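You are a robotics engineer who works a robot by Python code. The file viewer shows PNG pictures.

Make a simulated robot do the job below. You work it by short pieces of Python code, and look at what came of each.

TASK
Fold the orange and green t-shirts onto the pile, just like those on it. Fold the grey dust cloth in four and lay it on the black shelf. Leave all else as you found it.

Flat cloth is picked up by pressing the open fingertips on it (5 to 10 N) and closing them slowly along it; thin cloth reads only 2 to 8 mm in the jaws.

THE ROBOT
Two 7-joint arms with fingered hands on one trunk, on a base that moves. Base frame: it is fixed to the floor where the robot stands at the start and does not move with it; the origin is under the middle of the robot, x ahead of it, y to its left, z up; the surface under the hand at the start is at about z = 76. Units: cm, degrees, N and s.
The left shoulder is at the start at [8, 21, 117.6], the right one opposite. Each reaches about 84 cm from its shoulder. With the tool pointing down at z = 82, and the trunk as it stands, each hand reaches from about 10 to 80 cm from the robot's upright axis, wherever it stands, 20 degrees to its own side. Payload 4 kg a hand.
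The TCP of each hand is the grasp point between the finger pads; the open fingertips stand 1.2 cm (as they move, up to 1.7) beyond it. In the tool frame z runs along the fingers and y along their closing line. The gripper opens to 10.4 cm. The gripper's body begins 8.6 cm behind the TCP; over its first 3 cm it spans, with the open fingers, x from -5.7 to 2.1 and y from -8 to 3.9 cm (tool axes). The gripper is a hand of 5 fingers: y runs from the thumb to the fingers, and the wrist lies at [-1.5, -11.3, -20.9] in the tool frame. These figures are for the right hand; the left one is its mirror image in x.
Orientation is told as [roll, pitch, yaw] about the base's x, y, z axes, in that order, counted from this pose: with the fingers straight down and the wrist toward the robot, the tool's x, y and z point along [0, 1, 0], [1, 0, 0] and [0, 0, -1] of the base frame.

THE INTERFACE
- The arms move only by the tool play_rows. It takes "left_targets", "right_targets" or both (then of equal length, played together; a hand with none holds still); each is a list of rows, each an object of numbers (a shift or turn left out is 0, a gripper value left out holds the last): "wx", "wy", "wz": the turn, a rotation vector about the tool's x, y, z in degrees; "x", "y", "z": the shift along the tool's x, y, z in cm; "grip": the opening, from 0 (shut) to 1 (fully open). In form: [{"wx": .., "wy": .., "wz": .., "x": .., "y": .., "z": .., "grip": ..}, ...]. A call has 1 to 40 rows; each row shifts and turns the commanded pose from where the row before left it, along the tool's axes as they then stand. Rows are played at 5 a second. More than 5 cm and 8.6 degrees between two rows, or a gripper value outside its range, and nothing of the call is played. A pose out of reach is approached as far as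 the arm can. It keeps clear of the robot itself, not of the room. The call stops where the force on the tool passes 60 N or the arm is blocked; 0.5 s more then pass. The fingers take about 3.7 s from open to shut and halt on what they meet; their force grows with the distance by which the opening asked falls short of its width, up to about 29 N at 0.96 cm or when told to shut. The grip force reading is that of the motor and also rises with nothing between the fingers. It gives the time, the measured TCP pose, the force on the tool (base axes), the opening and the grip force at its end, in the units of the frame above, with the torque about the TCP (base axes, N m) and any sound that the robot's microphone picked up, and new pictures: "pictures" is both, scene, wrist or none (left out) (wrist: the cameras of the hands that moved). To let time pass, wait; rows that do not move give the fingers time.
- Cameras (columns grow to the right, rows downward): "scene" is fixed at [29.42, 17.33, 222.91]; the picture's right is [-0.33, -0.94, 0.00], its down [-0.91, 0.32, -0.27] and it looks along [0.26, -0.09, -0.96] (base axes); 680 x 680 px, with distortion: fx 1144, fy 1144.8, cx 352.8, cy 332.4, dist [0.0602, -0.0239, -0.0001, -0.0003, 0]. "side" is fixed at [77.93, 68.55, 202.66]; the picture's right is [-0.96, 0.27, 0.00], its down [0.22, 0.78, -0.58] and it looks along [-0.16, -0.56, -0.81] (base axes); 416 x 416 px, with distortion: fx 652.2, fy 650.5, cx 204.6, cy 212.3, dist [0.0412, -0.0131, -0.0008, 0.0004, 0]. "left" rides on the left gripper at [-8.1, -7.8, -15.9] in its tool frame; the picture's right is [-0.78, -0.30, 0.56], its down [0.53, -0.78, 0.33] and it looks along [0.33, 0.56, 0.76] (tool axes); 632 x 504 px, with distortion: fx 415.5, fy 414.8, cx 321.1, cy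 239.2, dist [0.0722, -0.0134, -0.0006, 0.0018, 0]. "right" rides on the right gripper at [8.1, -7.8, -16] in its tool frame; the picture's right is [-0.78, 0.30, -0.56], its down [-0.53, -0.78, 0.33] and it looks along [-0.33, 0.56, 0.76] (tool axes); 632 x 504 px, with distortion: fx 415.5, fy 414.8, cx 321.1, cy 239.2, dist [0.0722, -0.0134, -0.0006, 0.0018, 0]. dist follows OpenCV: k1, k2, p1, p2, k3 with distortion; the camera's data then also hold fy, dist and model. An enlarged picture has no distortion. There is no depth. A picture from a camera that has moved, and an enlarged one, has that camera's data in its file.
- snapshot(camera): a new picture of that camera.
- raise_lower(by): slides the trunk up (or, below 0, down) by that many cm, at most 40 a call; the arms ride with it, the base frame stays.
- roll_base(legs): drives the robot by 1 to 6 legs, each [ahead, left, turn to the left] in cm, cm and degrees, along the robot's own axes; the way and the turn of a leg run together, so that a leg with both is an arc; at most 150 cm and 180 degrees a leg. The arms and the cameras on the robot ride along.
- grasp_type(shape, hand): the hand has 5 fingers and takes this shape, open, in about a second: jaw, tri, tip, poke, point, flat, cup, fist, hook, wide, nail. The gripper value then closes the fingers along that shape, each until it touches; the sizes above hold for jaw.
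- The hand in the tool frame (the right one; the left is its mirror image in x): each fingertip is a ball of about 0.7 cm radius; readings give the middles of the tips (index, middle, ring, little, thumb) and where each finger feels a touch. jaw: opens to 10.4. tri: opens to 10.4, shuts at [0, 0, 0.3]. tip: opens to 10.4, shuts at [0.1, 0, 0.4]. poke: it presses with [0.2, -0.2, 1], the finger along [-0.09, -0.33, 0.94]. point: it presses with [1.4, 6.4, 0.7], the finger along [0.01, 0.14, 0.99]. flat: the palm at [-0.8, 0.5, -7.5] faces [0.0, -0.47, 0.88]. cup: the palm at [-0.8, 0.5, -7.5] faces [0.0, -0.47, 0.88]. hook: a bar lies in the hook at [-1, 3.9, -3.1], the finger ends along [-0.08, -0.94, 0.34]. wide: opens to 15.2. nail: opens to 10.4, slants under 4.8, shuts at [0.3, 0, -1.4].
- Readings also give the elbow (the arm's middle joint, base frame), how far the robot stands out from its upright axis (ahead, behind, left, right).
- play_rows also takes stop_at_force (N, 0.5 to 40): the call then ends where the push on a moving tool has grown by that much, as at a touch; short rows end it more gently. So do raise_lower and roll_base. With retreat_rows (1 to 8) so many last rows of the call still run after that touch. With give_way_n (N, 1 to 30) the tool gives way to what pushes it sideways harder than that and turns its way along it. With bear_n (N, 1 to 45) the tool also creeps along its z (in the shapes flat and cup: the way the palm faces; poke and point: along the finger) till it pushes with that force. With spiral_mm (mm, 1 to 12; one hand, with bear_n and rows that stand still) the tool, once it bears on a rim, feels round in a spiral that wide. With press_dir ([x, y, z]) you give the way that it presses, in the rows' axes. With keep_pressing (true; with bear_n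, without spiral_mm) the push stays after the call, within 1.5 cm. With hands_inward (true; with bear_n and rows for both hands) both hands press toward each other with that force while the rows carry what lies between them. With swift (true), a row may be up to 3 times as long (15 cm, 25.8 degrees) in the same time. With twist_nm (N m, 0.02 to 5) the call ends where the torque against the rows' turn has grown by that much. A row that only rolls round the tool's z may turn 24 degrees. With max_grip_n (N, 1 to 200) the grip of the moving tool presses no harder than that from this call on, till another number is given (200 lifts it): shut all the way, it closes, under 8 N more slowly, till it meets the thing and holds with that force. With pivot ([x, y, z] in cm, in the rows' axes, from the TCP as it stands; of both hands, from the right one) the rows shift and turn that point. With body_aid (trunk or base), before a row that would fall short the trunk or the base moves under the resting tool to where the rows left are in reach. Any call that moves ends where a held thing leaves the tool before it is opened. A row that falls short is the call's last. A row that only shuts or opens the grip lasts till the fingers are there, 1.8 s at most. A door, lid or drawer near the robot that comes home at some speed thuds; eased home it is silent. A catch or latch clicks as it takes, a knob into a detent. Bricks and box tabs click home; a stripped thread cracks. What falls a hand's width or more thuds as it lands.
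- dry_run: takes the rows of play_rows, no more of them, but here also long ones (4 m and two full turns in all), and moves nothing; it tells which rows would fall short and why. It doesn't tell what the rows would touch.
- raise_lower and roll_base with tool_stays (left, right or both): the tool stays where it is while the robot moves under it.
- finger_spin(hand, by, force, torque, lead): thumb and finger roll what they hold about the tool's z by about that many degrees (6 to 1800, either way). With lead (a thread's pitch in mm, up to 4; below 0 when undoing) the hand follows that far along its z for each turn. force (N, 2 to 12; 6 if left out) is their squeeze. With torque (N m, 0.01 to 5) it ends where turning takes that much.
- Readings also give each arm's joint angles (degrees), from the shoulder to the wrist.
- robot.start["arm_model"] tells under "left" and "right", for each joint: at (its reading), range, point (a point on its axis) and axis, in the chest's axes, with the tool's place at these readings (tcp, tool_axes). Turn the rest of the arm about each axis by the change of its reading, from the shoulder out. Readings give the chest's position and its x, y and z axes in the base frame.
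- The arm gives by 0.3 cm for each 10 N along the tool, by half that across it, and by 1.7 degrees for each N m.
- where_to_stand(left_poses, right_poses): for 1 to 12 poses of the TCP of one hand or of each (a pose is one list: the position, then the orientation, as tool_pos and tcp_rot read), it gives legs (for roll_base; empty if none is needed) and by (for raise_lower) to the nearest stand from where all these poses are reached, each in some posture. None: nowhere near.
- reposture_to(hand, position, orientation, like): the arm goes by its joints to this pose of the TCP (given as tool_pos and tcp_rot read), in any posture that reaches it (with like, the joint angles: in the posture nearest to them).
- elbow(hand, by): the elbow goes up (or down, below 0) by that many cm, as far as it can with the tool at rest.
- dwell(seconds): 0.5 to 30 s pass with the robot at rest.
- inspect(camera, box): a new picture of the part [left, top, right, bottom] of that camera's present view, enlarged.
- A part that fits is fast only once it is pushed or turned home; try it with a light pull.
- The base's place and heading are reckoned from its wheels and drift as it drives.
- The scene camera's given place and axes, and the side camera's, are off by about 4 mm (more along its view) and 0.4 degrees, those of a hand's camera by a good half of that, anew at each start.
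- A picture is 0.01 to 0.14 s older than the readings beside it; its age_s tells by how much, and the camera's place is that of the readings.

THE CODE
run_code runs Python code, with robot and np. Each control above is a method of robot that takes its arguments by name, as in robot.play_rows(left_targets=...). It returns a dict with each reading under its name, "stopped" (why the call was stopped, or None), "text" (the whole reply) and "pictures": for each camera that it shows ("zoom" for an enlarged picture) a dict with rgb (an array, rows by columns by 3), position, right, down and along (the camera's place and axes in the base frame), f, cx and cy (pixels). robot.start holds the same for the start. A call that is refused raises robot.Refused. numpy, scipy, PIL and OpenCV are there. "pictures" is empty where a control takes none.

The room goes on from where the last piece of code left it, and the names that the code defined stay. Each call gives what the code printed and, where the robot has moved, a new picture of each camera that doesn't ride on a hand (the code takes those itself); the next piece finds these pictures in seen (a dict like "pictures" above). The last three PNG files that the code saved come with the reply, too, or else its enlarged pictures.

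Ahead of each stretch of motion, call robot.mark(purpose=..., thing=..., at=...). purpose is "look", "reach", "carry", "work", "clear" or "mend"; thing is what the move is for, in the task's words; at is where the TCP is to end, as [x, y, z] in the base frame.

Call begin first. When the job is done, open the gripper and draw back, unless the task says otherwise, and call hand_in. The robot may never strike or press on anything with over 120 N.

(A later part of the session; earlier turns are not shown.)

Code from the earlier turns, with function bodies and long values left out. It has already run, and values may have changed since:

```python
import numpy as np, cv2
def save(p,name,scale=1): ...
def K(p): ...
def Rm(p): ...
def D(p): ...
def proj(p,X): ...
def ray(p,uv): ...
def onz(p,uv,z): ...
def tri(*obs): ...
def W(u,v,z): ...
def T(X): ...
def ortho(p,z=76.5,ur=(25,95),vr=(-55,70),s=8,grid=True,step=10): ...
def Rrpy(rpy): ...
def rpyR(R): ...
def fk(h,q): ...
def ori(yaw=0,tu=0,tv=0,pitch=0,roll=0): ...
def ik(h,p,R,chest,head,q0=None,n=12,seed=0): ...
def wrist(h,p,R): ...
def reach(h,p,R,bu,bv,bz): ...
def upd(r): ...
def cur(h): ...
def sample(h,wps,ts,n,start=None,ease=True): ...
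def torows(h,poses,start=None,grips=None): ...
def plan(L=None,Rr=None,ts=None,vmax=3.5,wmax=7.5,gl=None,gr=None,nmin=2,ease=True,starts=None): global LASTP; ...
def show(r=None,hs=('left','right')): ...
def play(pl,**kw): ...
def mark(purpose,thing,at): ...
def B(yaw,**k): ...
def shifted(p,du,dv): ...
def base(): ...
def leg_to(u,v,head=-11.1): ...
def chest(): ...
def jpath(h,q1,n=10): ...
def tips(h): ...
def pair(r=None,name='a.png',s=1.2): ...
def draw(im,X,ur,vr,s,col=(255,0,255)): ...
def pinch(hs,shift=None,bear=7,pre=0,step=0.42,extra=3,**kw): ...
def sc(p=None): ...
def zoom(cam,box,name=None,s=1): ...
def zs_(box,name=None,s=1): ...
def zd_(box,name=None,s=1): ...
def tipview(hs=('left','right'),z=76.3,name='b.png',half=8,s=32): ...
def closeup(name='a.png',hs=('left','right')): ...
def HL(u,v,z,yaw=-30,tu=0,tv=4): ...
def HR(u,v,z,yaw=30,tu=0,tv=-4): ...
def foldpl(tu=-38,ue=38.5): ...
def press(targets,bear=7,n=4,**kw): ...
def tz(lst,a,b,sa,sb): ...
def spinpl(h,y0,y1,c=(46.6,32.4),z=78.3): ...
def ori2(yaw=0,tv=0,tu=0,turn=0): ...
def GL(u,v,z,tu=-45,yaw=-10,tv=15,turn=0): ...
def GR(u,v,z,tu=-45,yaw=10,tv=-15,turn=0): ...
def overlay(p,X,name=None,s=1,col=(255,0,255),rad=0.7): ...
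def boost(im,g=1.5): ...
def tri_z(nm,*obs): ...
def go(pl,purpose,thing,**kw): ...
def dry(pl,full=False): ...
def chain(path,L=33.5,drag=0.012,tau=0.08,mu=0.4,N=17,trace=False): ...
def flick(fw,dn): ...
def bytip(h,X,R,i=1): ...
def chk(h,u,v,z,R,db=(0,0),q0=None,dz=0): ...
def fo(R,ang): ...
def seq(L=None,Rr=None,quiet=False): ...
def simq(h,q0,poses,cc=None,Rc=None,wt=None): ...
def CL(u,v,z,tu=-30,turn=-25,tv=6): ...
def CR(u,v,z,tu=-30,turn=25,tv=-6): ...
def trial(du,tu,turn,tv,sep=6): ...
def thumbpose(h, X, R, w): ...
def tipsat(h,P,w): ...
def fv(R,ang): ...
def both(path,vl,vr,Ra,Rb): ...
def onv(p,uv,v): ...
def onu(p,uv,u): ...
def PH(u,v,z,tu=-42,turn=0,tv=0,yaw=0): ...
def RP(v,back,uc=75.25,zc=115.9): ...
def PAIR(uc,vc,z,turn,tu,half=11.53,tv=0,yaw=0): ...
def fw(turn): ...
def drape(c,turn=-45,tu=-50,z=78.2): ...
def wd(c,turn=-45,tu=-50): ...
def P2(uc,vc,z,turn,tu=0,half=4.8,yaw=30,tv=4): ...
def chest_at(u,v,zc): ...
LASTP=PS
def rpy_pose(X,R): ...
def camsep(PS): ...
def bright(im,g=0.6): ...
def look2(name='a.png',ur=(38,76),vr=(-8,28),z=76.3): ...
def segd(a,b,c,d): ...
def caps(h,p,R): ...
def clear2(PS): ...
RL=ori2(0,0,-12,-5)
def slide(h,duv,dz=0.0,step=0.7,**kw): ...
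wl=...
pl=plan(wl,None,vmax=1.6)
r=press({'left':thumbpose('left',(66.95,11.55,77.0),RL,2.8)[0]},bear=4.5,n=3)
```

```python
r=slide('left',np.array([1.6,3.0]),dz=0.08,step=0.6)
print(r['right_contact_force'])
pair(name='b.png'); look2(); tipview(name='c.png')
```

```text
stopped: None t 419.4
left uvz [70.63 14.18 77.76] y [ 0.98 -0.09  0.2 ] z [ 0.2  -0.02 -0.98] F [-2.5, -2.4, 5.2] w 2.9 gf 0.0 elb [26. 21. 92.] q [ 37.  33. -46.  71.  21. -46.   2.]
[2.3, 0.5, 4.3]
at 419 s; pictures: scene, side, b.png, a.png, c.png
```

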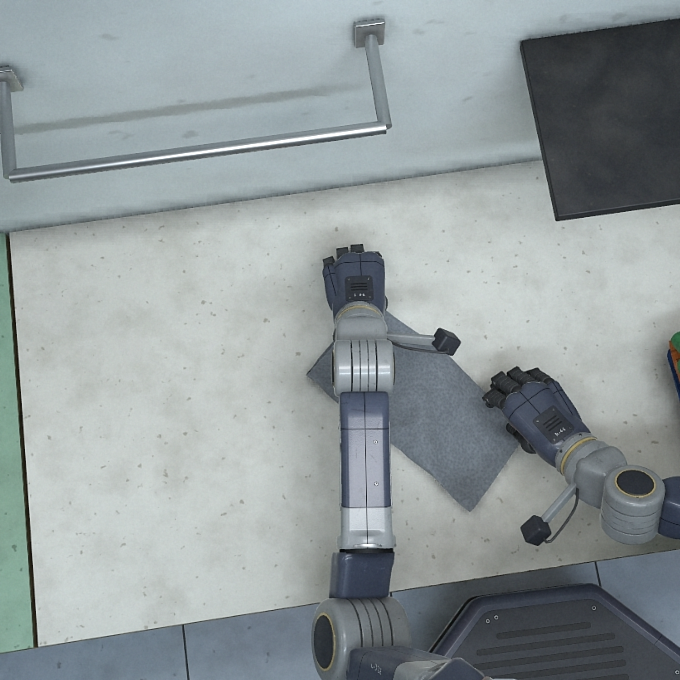

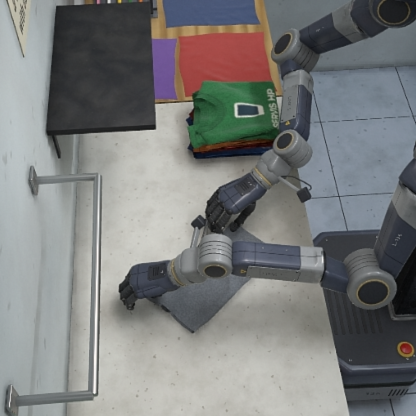

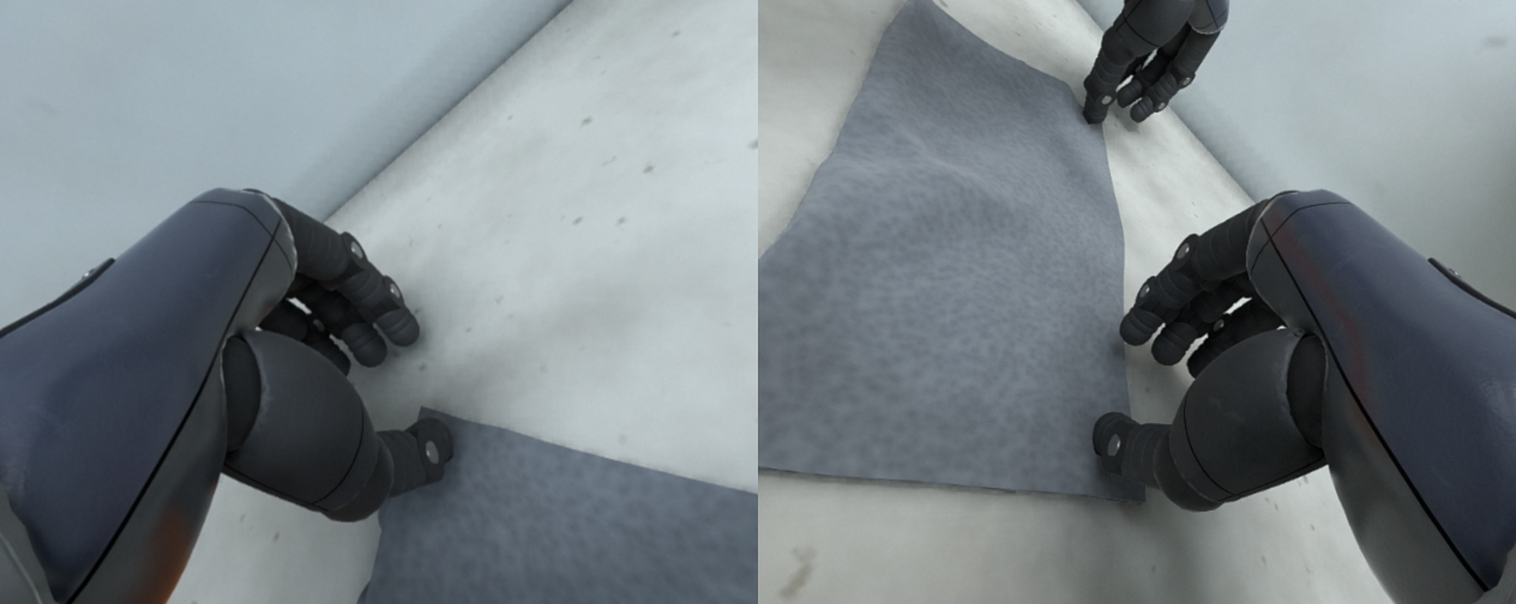

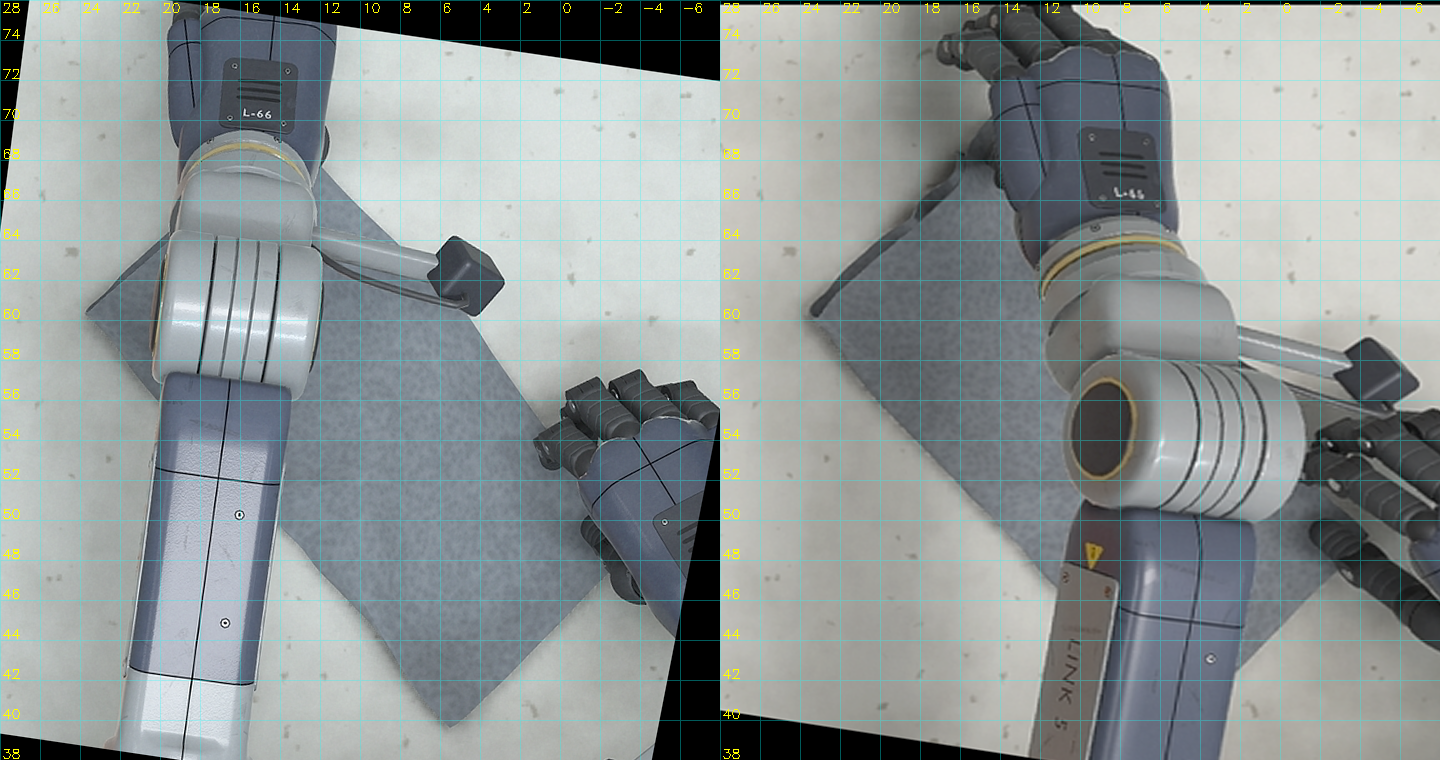

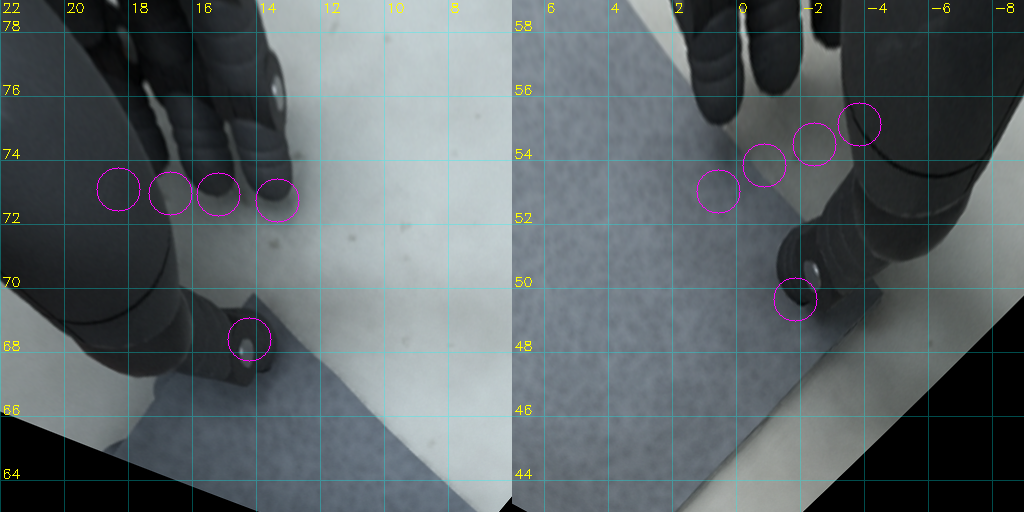

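```python
a=zd_([140,280,210,350]); save(bright(a['rgb'],0.7),'a.png',1.6)
b=zoom('right',[90,0,330,200]); save(bright(b['rgb'],0.7),'b.png',1.4)
b=zoom('left',[260,320,460,504]); save(bright(b['rgb'],0.7),'c.png',1.2)
```

```text
at 419 s; pictures: a.png, b.png, c.png
```

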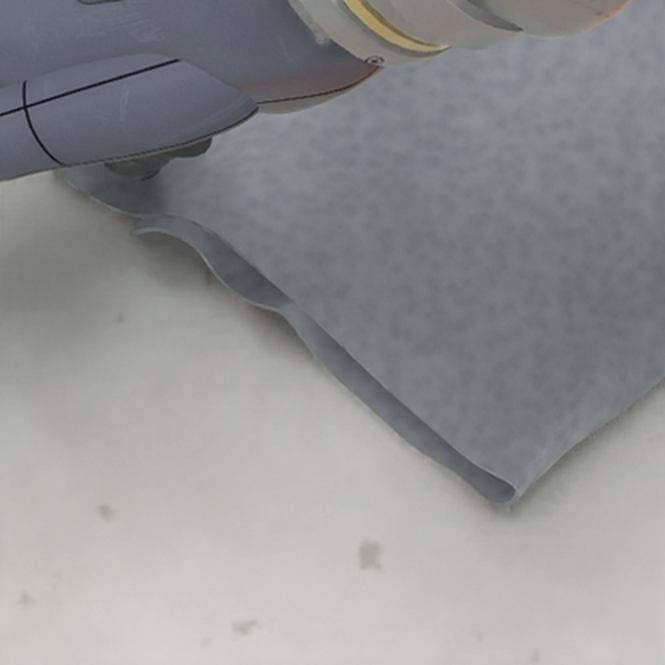

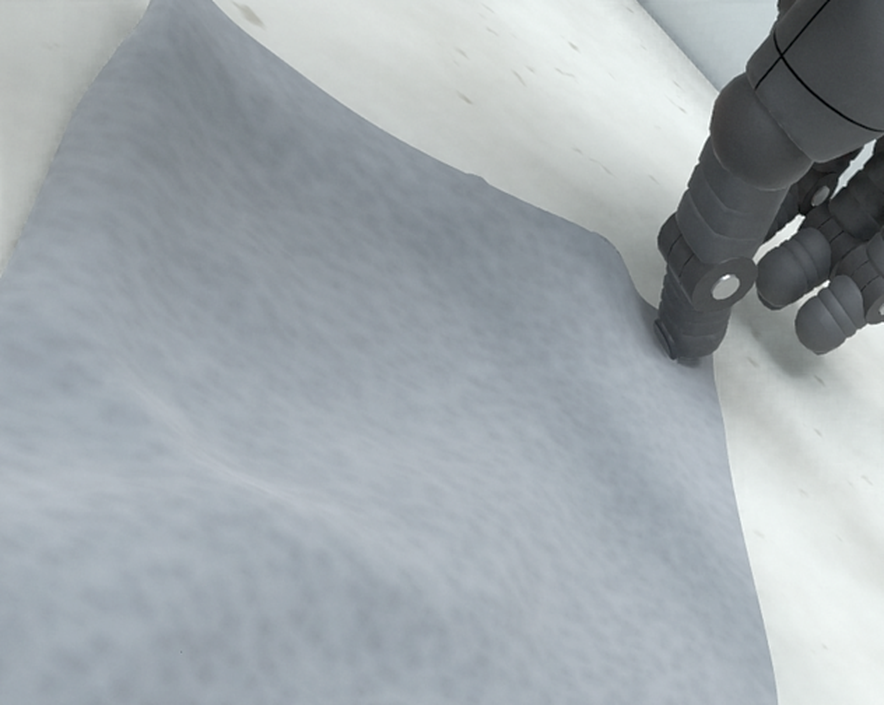

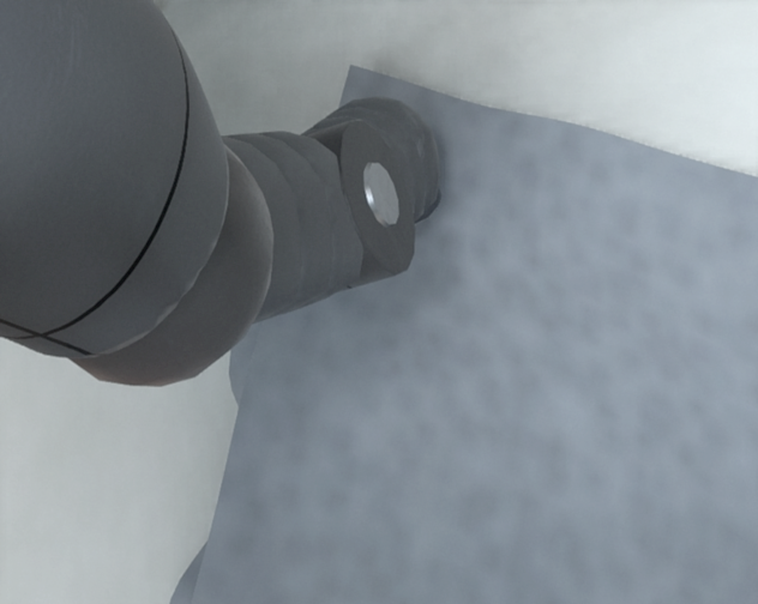

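```python
cS=np.array([54.85,9.85])+0.2*fw(42)
for yaw,tv,half in [(20,11,4.35),(22,10,4.35),(24,9,4.35),(20,12,4.35)]:
    P=P2(*cS,78.7,42,half=half,yaw=yaw,tv=tv)
    print(yaw,tv,round(camsep({'left':[P[0]],'right':[P[1]]}),2),round(clear2({'left':[P[0]],'right':[P[1]]}),2))
KW=dict(half=4.35,yaw=22,tv=10.5)
PL,PR=P2(*cS,78.7,42,**KW)
print(tipsat('left',PL,4.8),tipsat('right',PR,4.8))
L0=cur('left'); R0_=cur('right')
up=np.array([0,0,1.])
PL2,PR2=P2(*cS,81,42,half=5.6,yaw=22,tv=10.5)
wl=[(L0[0]+up*2.2,L0[1]),(W(63,18,82.5),ori2(0,4,-6,4)),(W(54,17.5,82.5),ori2(0,9,-2,14)),PL2,PL]
wr=[(R0_[0]+up*2.2,R0_[1]),(W(54,-0.5,82),ori2(0,-4,-12,42)),(W(57.5,2.5,82),ori2(0,-9,-4,57)),PR2,PR]
pl=plan(wl,wr,ts=[0.14,0.38,0.62,0.83,1],vmax=2.4,wmax=6,gl={0.2:0.46},gr={0.2:0.46})
cl=[round(float(clear2({'left':[a],'right':[b]})),1) for a,b in zip(LASTP['left'],LASTP['right'])]; print(cl)
r=dry(pl)
```

```text
20 11 5.08 0.93
22 10 5.2 1.08
24 9 5.34 1.24
20 12 5.66 1.56
[[55.24 13.68 78.62]
 [54.67 15.26 78.33]
 [49.12 12.07 78.24]] [[58.7   9.83 78.62]
 [60.21  9.11 78.33]
 [56.46  3.92 78.24]]
[8.0, 8.0, 8.0, 8.0, 8.1, 8.2, 8.3, 8.7, 9.3, 9.7, 10.1, 10.3, 8.9, 8.2, 7.4, 6.3, 5.1, 4.3, 3.8, 3.2, 2.7, 2.2, 1.8, 1.4]
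24 rows: every row is in reach
at 419 s; pictures: scene, side
```

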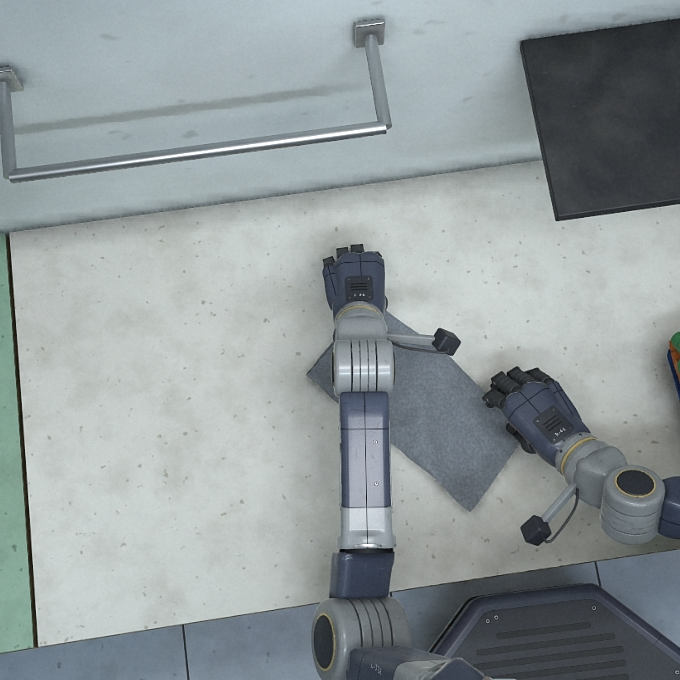

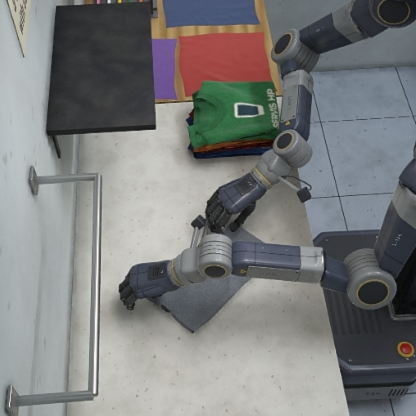

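```python
PL,PR=P2(*cS,78.8,42,2.5,**KW)
PL2,PR2=P2(*cS,81,42,2,half=5.6,yaw=22,tv=10.5)
wl[-2:]=[PL2,PL]; wr[-2:]=[PR2,PR]
pl=plan(wl,wr,ts=[0.14,0.38,0.62,0.83,1],vmax=2.4,wmax=6,gl={0.2:0.46},gr={0.2:0.46})
assert clear2(LASTP)>1
r=go(pl,'reach','grey dust cloth')
pair(name='b.png'); look2(); tipview(name='c.png')
for h in ('left','right'): print(np.round([T(x) for x in tips(h)],2))
```

```text
24 rows: every row is in reach
stopped: None t 424.7
left uvz [52.18 13.44 78.37] y [0.94 0.35 0.03] z [ 0.1  -0.17 -0.98] F [0.0, -0.3, -0.3] w 4.48 gf 0.0 elb [11.  9. 88.] q [ 53.  -4. -42. 110.  -0. -67.  13.]
right uvz [57.96  6.72 78.53] y [0.45 0.89 0.02] z [-0.15  0.1  -0.98] F [-0.8, 0.0, 1.9] w 4.5 gf 0.1 elb [ 42. -31. 107.] q [ -4.  69. -95.  49.  99. -37. -18.]
[[55.29 13.89 78.19]
 [54.74 15.41 77.88]
 [54.23 17.05 77.99]
 [53.73 18.74 78.86]
 [49.26 12.32 77.99]]
[[58.73  9.85 78.32]
 [60.29  9.07 78.05]
 [61.82  8.2  78.09]
 [63.42  7.57 78.97]
 [56.49  3.88 78.06]]
at 425 s; pictures: scene, side, b.png, a.png, c.png
```

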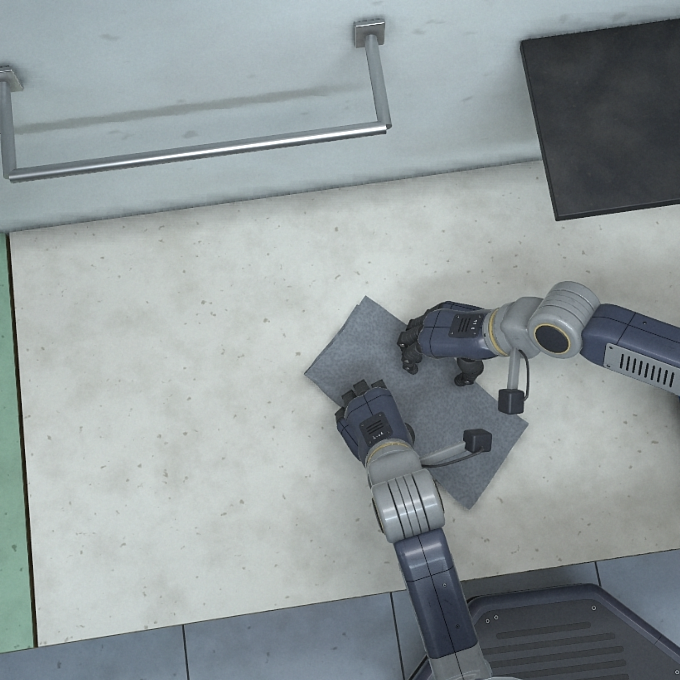

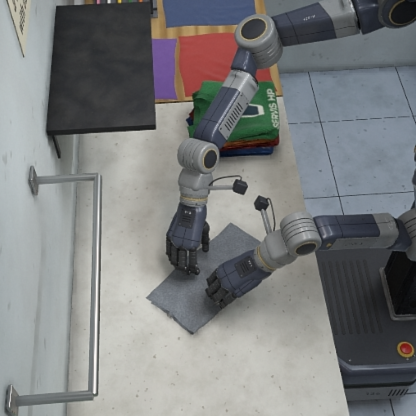

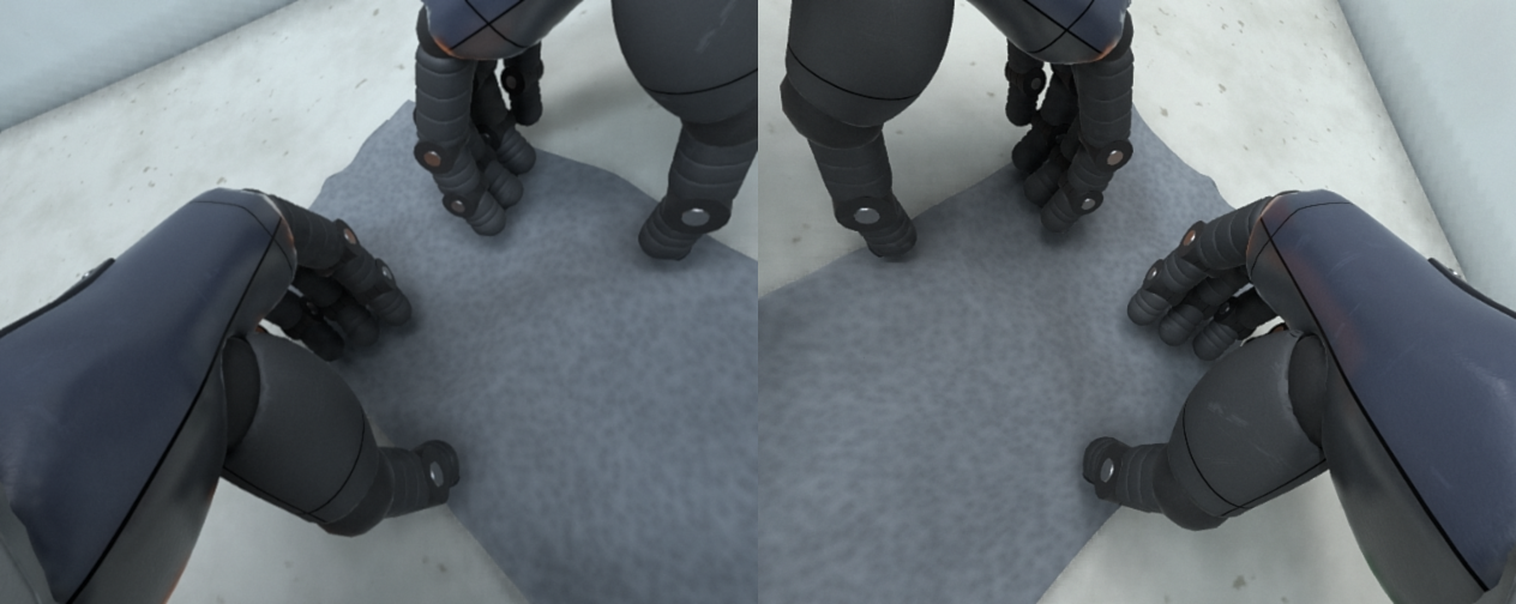

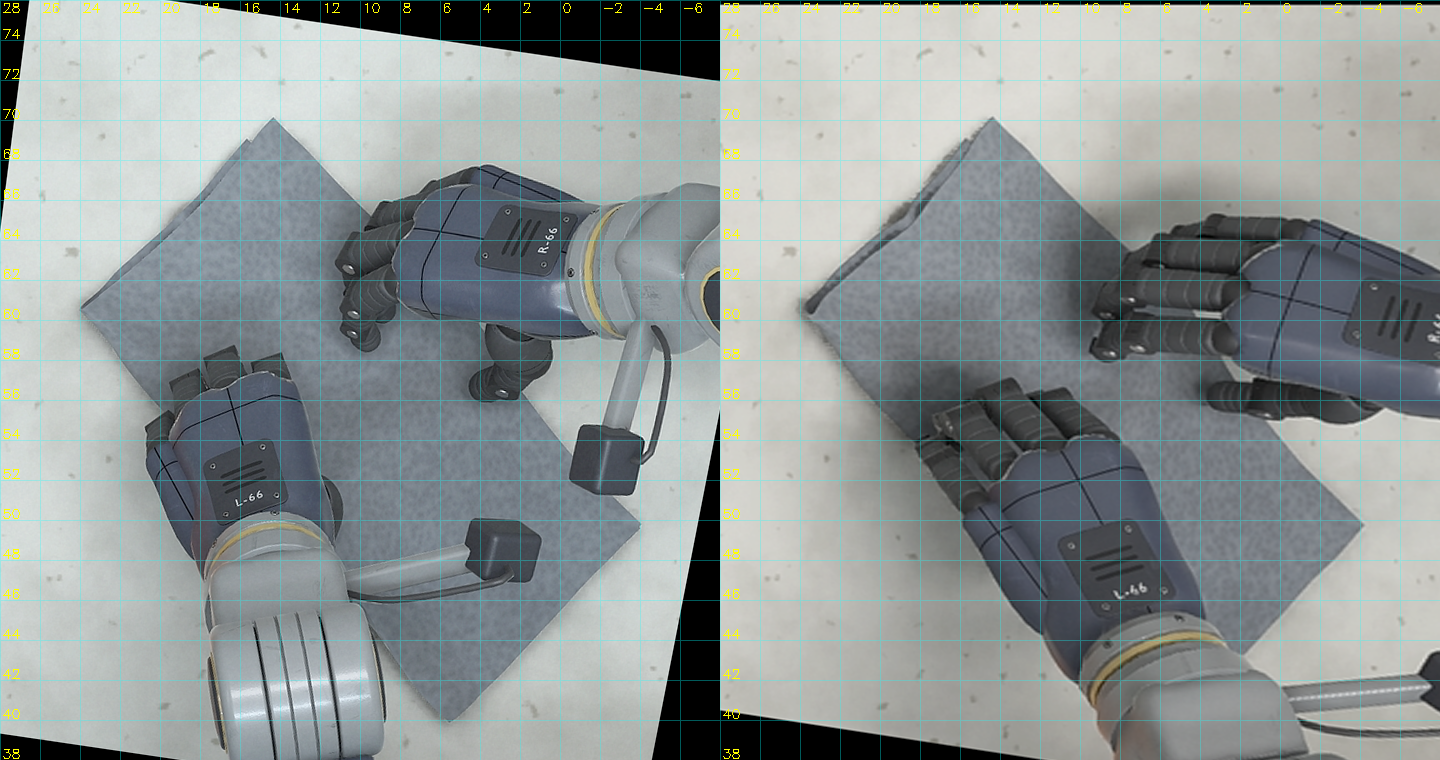

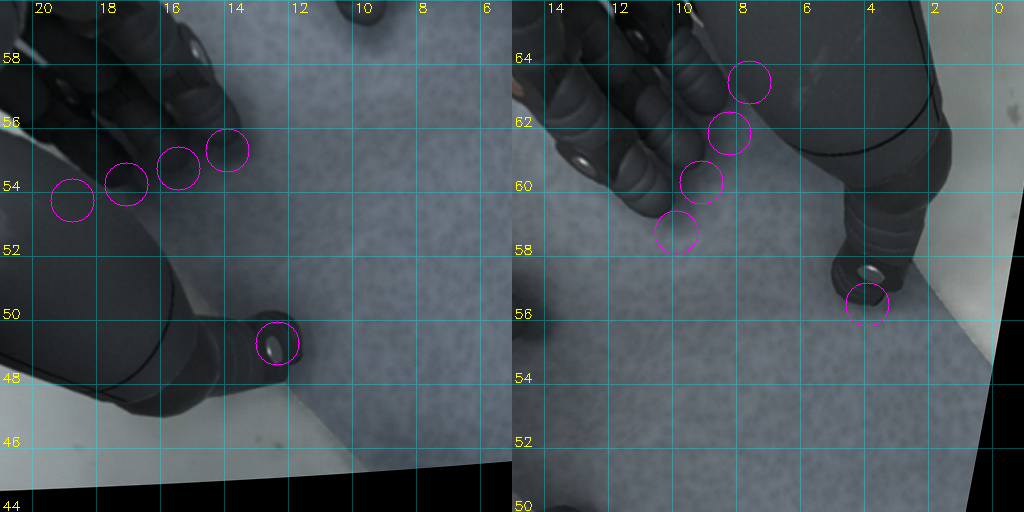

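```python
a_=fw(42); d_=np.array([0.67,-0.74])
tl=W(*(T(cur('left')[0])[:2]-0.35*a_+0.3*d_),77.7); tr=W(*(T(cur('right')[0])[:2]+0.65*a_-0.15*d_),77.75)
print(camsep({'left':[(tl,cur('left')[1])],'right':[(tr,cur('right')[1])]}))
mark('reach','grey dust cloth',tr)
r=press({'left':tl,'right':tr},bear=7.5,n=4)
for h in ('left','right'): print(np.round([T(x) for x in tips(h)],2), r.get(h+'_touch'), r.get(h+'_mean force'))
pair(name='b.png')
```

```text
5.254866418816515
stopped: None t 426.4
left uvz [52.16 13.04 77.36] y [0.94 0.35 0.04] z [ 0.1  -0.16 -0.98] F [0.1, 0.7, 7.9] w 4.81 gf 0.1 elb [11.  9. 88.] q [ 52.  -5. -42. 108.  -1. -64.  13.]
right uvz [58.3   7.36 77.47] y [0.45 0.89 0.03] z [-0.15  0.11 -0.98] F [-1.7, -0.4, 7.8] w 4.72 gf 0.2 elb [ 42. -30. 106.] q [ -7.  68. -93.  44. 100. -37. -22.]
[[55.27 13.49 77.19]
 [54.72 15.01 76.88]
 [54.21 16.64 77.  ]
 [53.7  18.34 77.87]
 [49.24 11.92 76.97]] None [-0.08, 0.96, 8.91]
[[59.08 10.48 77.27]
 [60.58  9.64 76.94]
 [62.09  9.01 77.07]
 [63.77  8.2  77.93]
 [56.83  4.53 76.99]] None [-1.39, -0.36, 5.02]
at 426 s; pictures: scene, side, b.png
```

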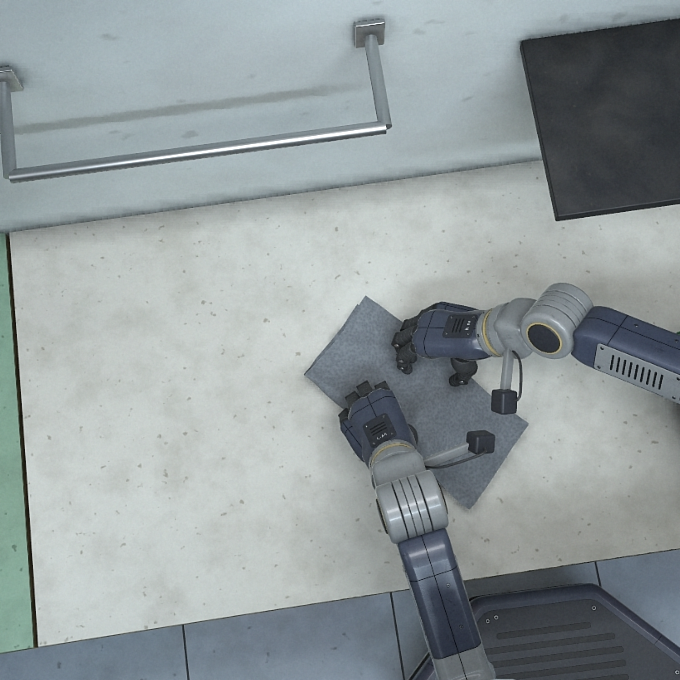

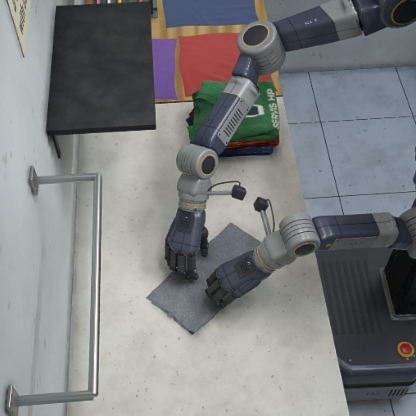

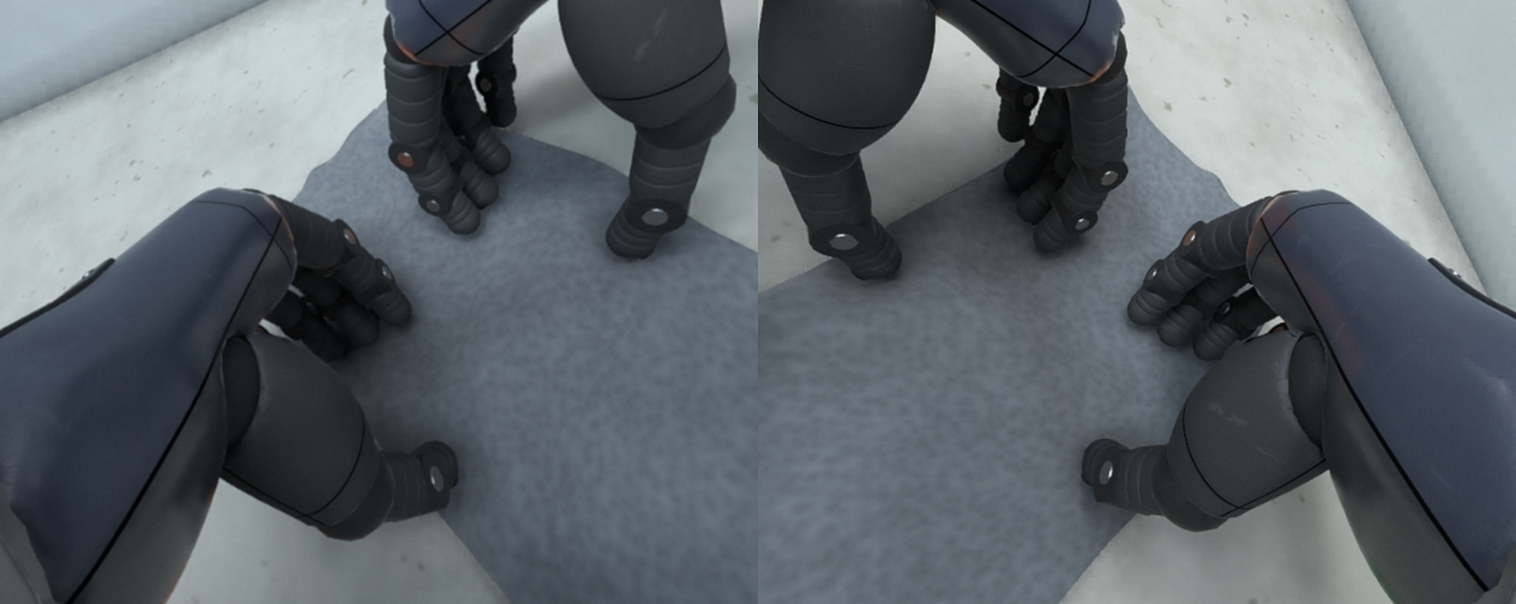

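```python
r=pinch(['left','right'],bear=7.5,max_grip_n=12)
pair(name='a.png')
a=zoom('left',[330,100,560,260]); b=zoom('right',[72,100,302,260])
save(np.hstack([bright(a['rgb']),bright(b['rgb'])]),'b.png',1.2)
look2('c.png')
```

```text
stopped: None t 431.5
left uvz [52.33 12.84 77.27] y [0.94 0.34 0.04] z [ 0.1  -0.16 -0.98] F [3.0, -1.4, 7.9] w 1.51 gf 12.2 elb [11.  9. 88.] q [ 52.  -5. -42. 108.  -1. -64.  13.]
right uvz [58.15  7.64 77.38] y [0.45 0.89 0.03] z [-0.14  0.11 -0.98] F [-0.4, 5.5, 7.6] w 1.37 gf 11.9 elb [ 42. -30. 106.] q [ -7.  68. -93.  44. 100. -37. -22.]
left [[-0.58, 1.24, 0.29], [1.13, 1.26, 0.23], [2.82, 1.56, -0.14], [4.17, 1.15, -1.15], [-0.18, -0.25, -0.12]] {}
right [[0.67, 1.16, 0.27], [-1.18, 1.39, 0.35], [-2.69, 1.15, 0.01], [-4.32, 1.16, -1.16], [0.21, -0.39, -0.03]] {}
at 432 s; pictures: scene, side, a.png, b.png, c.png
```

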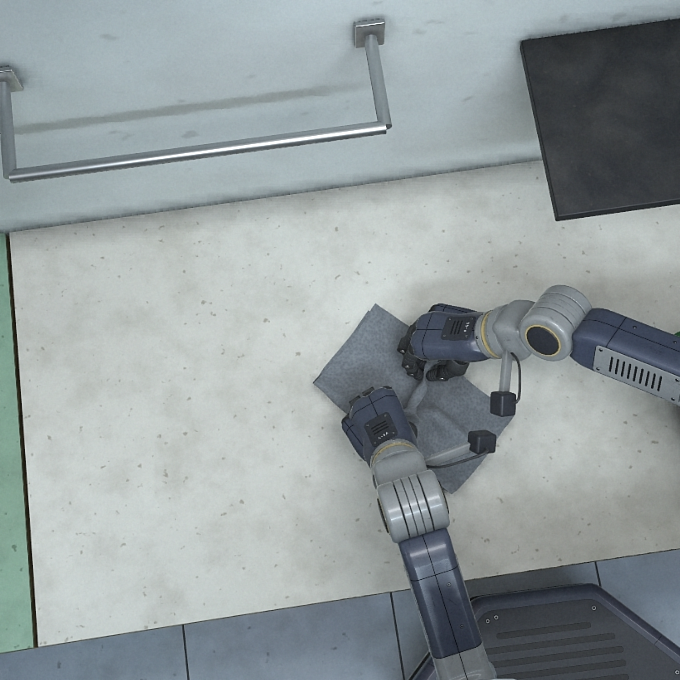

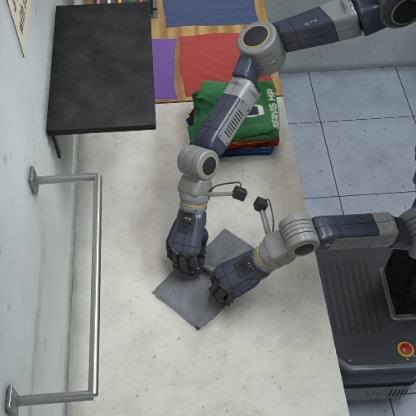

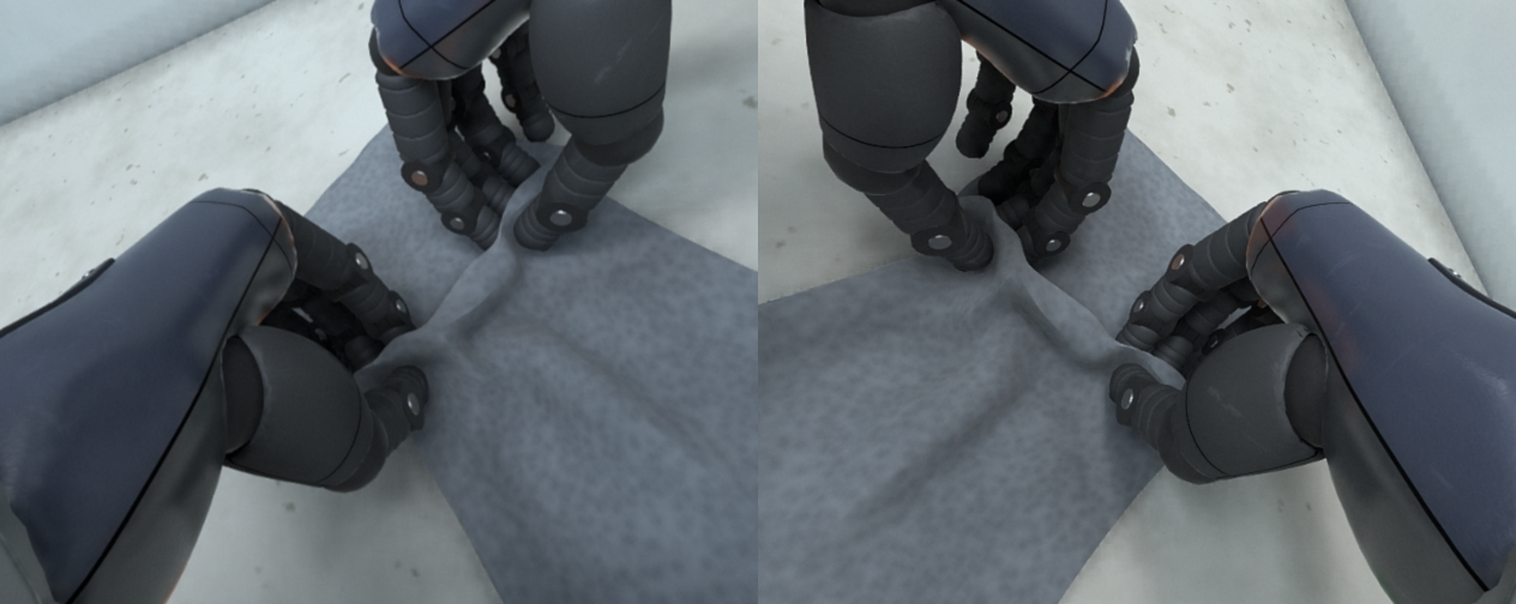

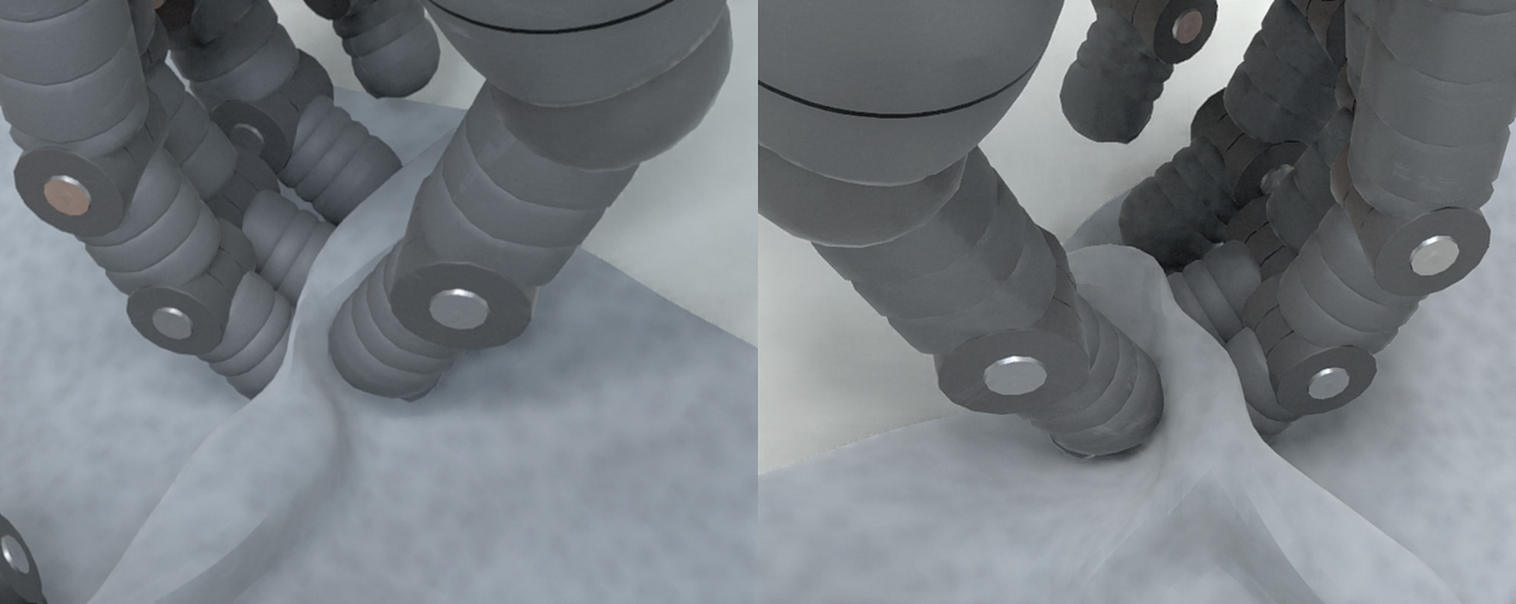

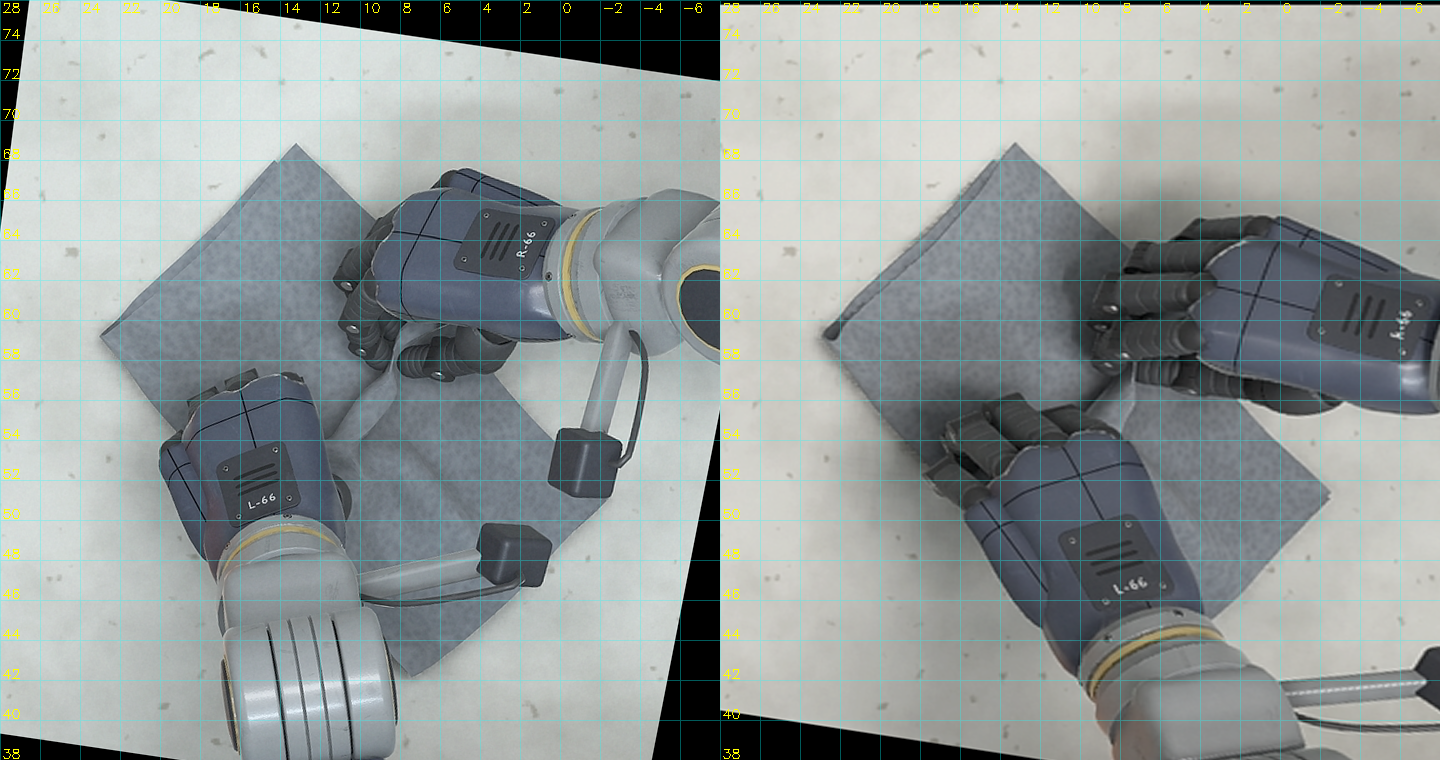

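```python
cS=(T(cur('left')[0])[:2]+T(cur('right')[0])[:2])/2; print(cS)
KW=dict(half=4.25,yaw=22,tv=10.5)
w=[P2(*cS,79.5,45,2,half=4.1,yaw=22,tv=10.5),P2(*cS,83,45,0,**KW)]
pl=plan([x[0] for x in w],[x[1] for x in w],vmax=1.2,wmax=6)
print(camsep(LASTP))
r=go(pl,'work','grey dust cloth')
pair(name='a.png'); look2('c.png')
```

```text
[55.24 10.24]
4.837506224960641
6 rows: every row is in reach
stopped: None t 433.2
left uvz [52.17 13.1  82.44] y [0.91 0.4  0.06] z [ 0.12 -0.14 -0.98] F [2.5, -4.0, -1.0] w 1.39 gf 11.9 elb [12. 11. 88.] q [ 49.  -0. -45. 116.  -5. -74.  22.]
right uvz [58.14  7.25 82.47] y [0.39 0.92 0.06] z [-0.14  0.12 -0.98] F [-3.7, 3.9, 1.0] w 1.06 gf 11.9 elb [ 43. -32. 108.] q [ -3.  72. -92.  51. 101. -41. -22.]
at 433 s; pictures: scene, side, a.png, c.png
```

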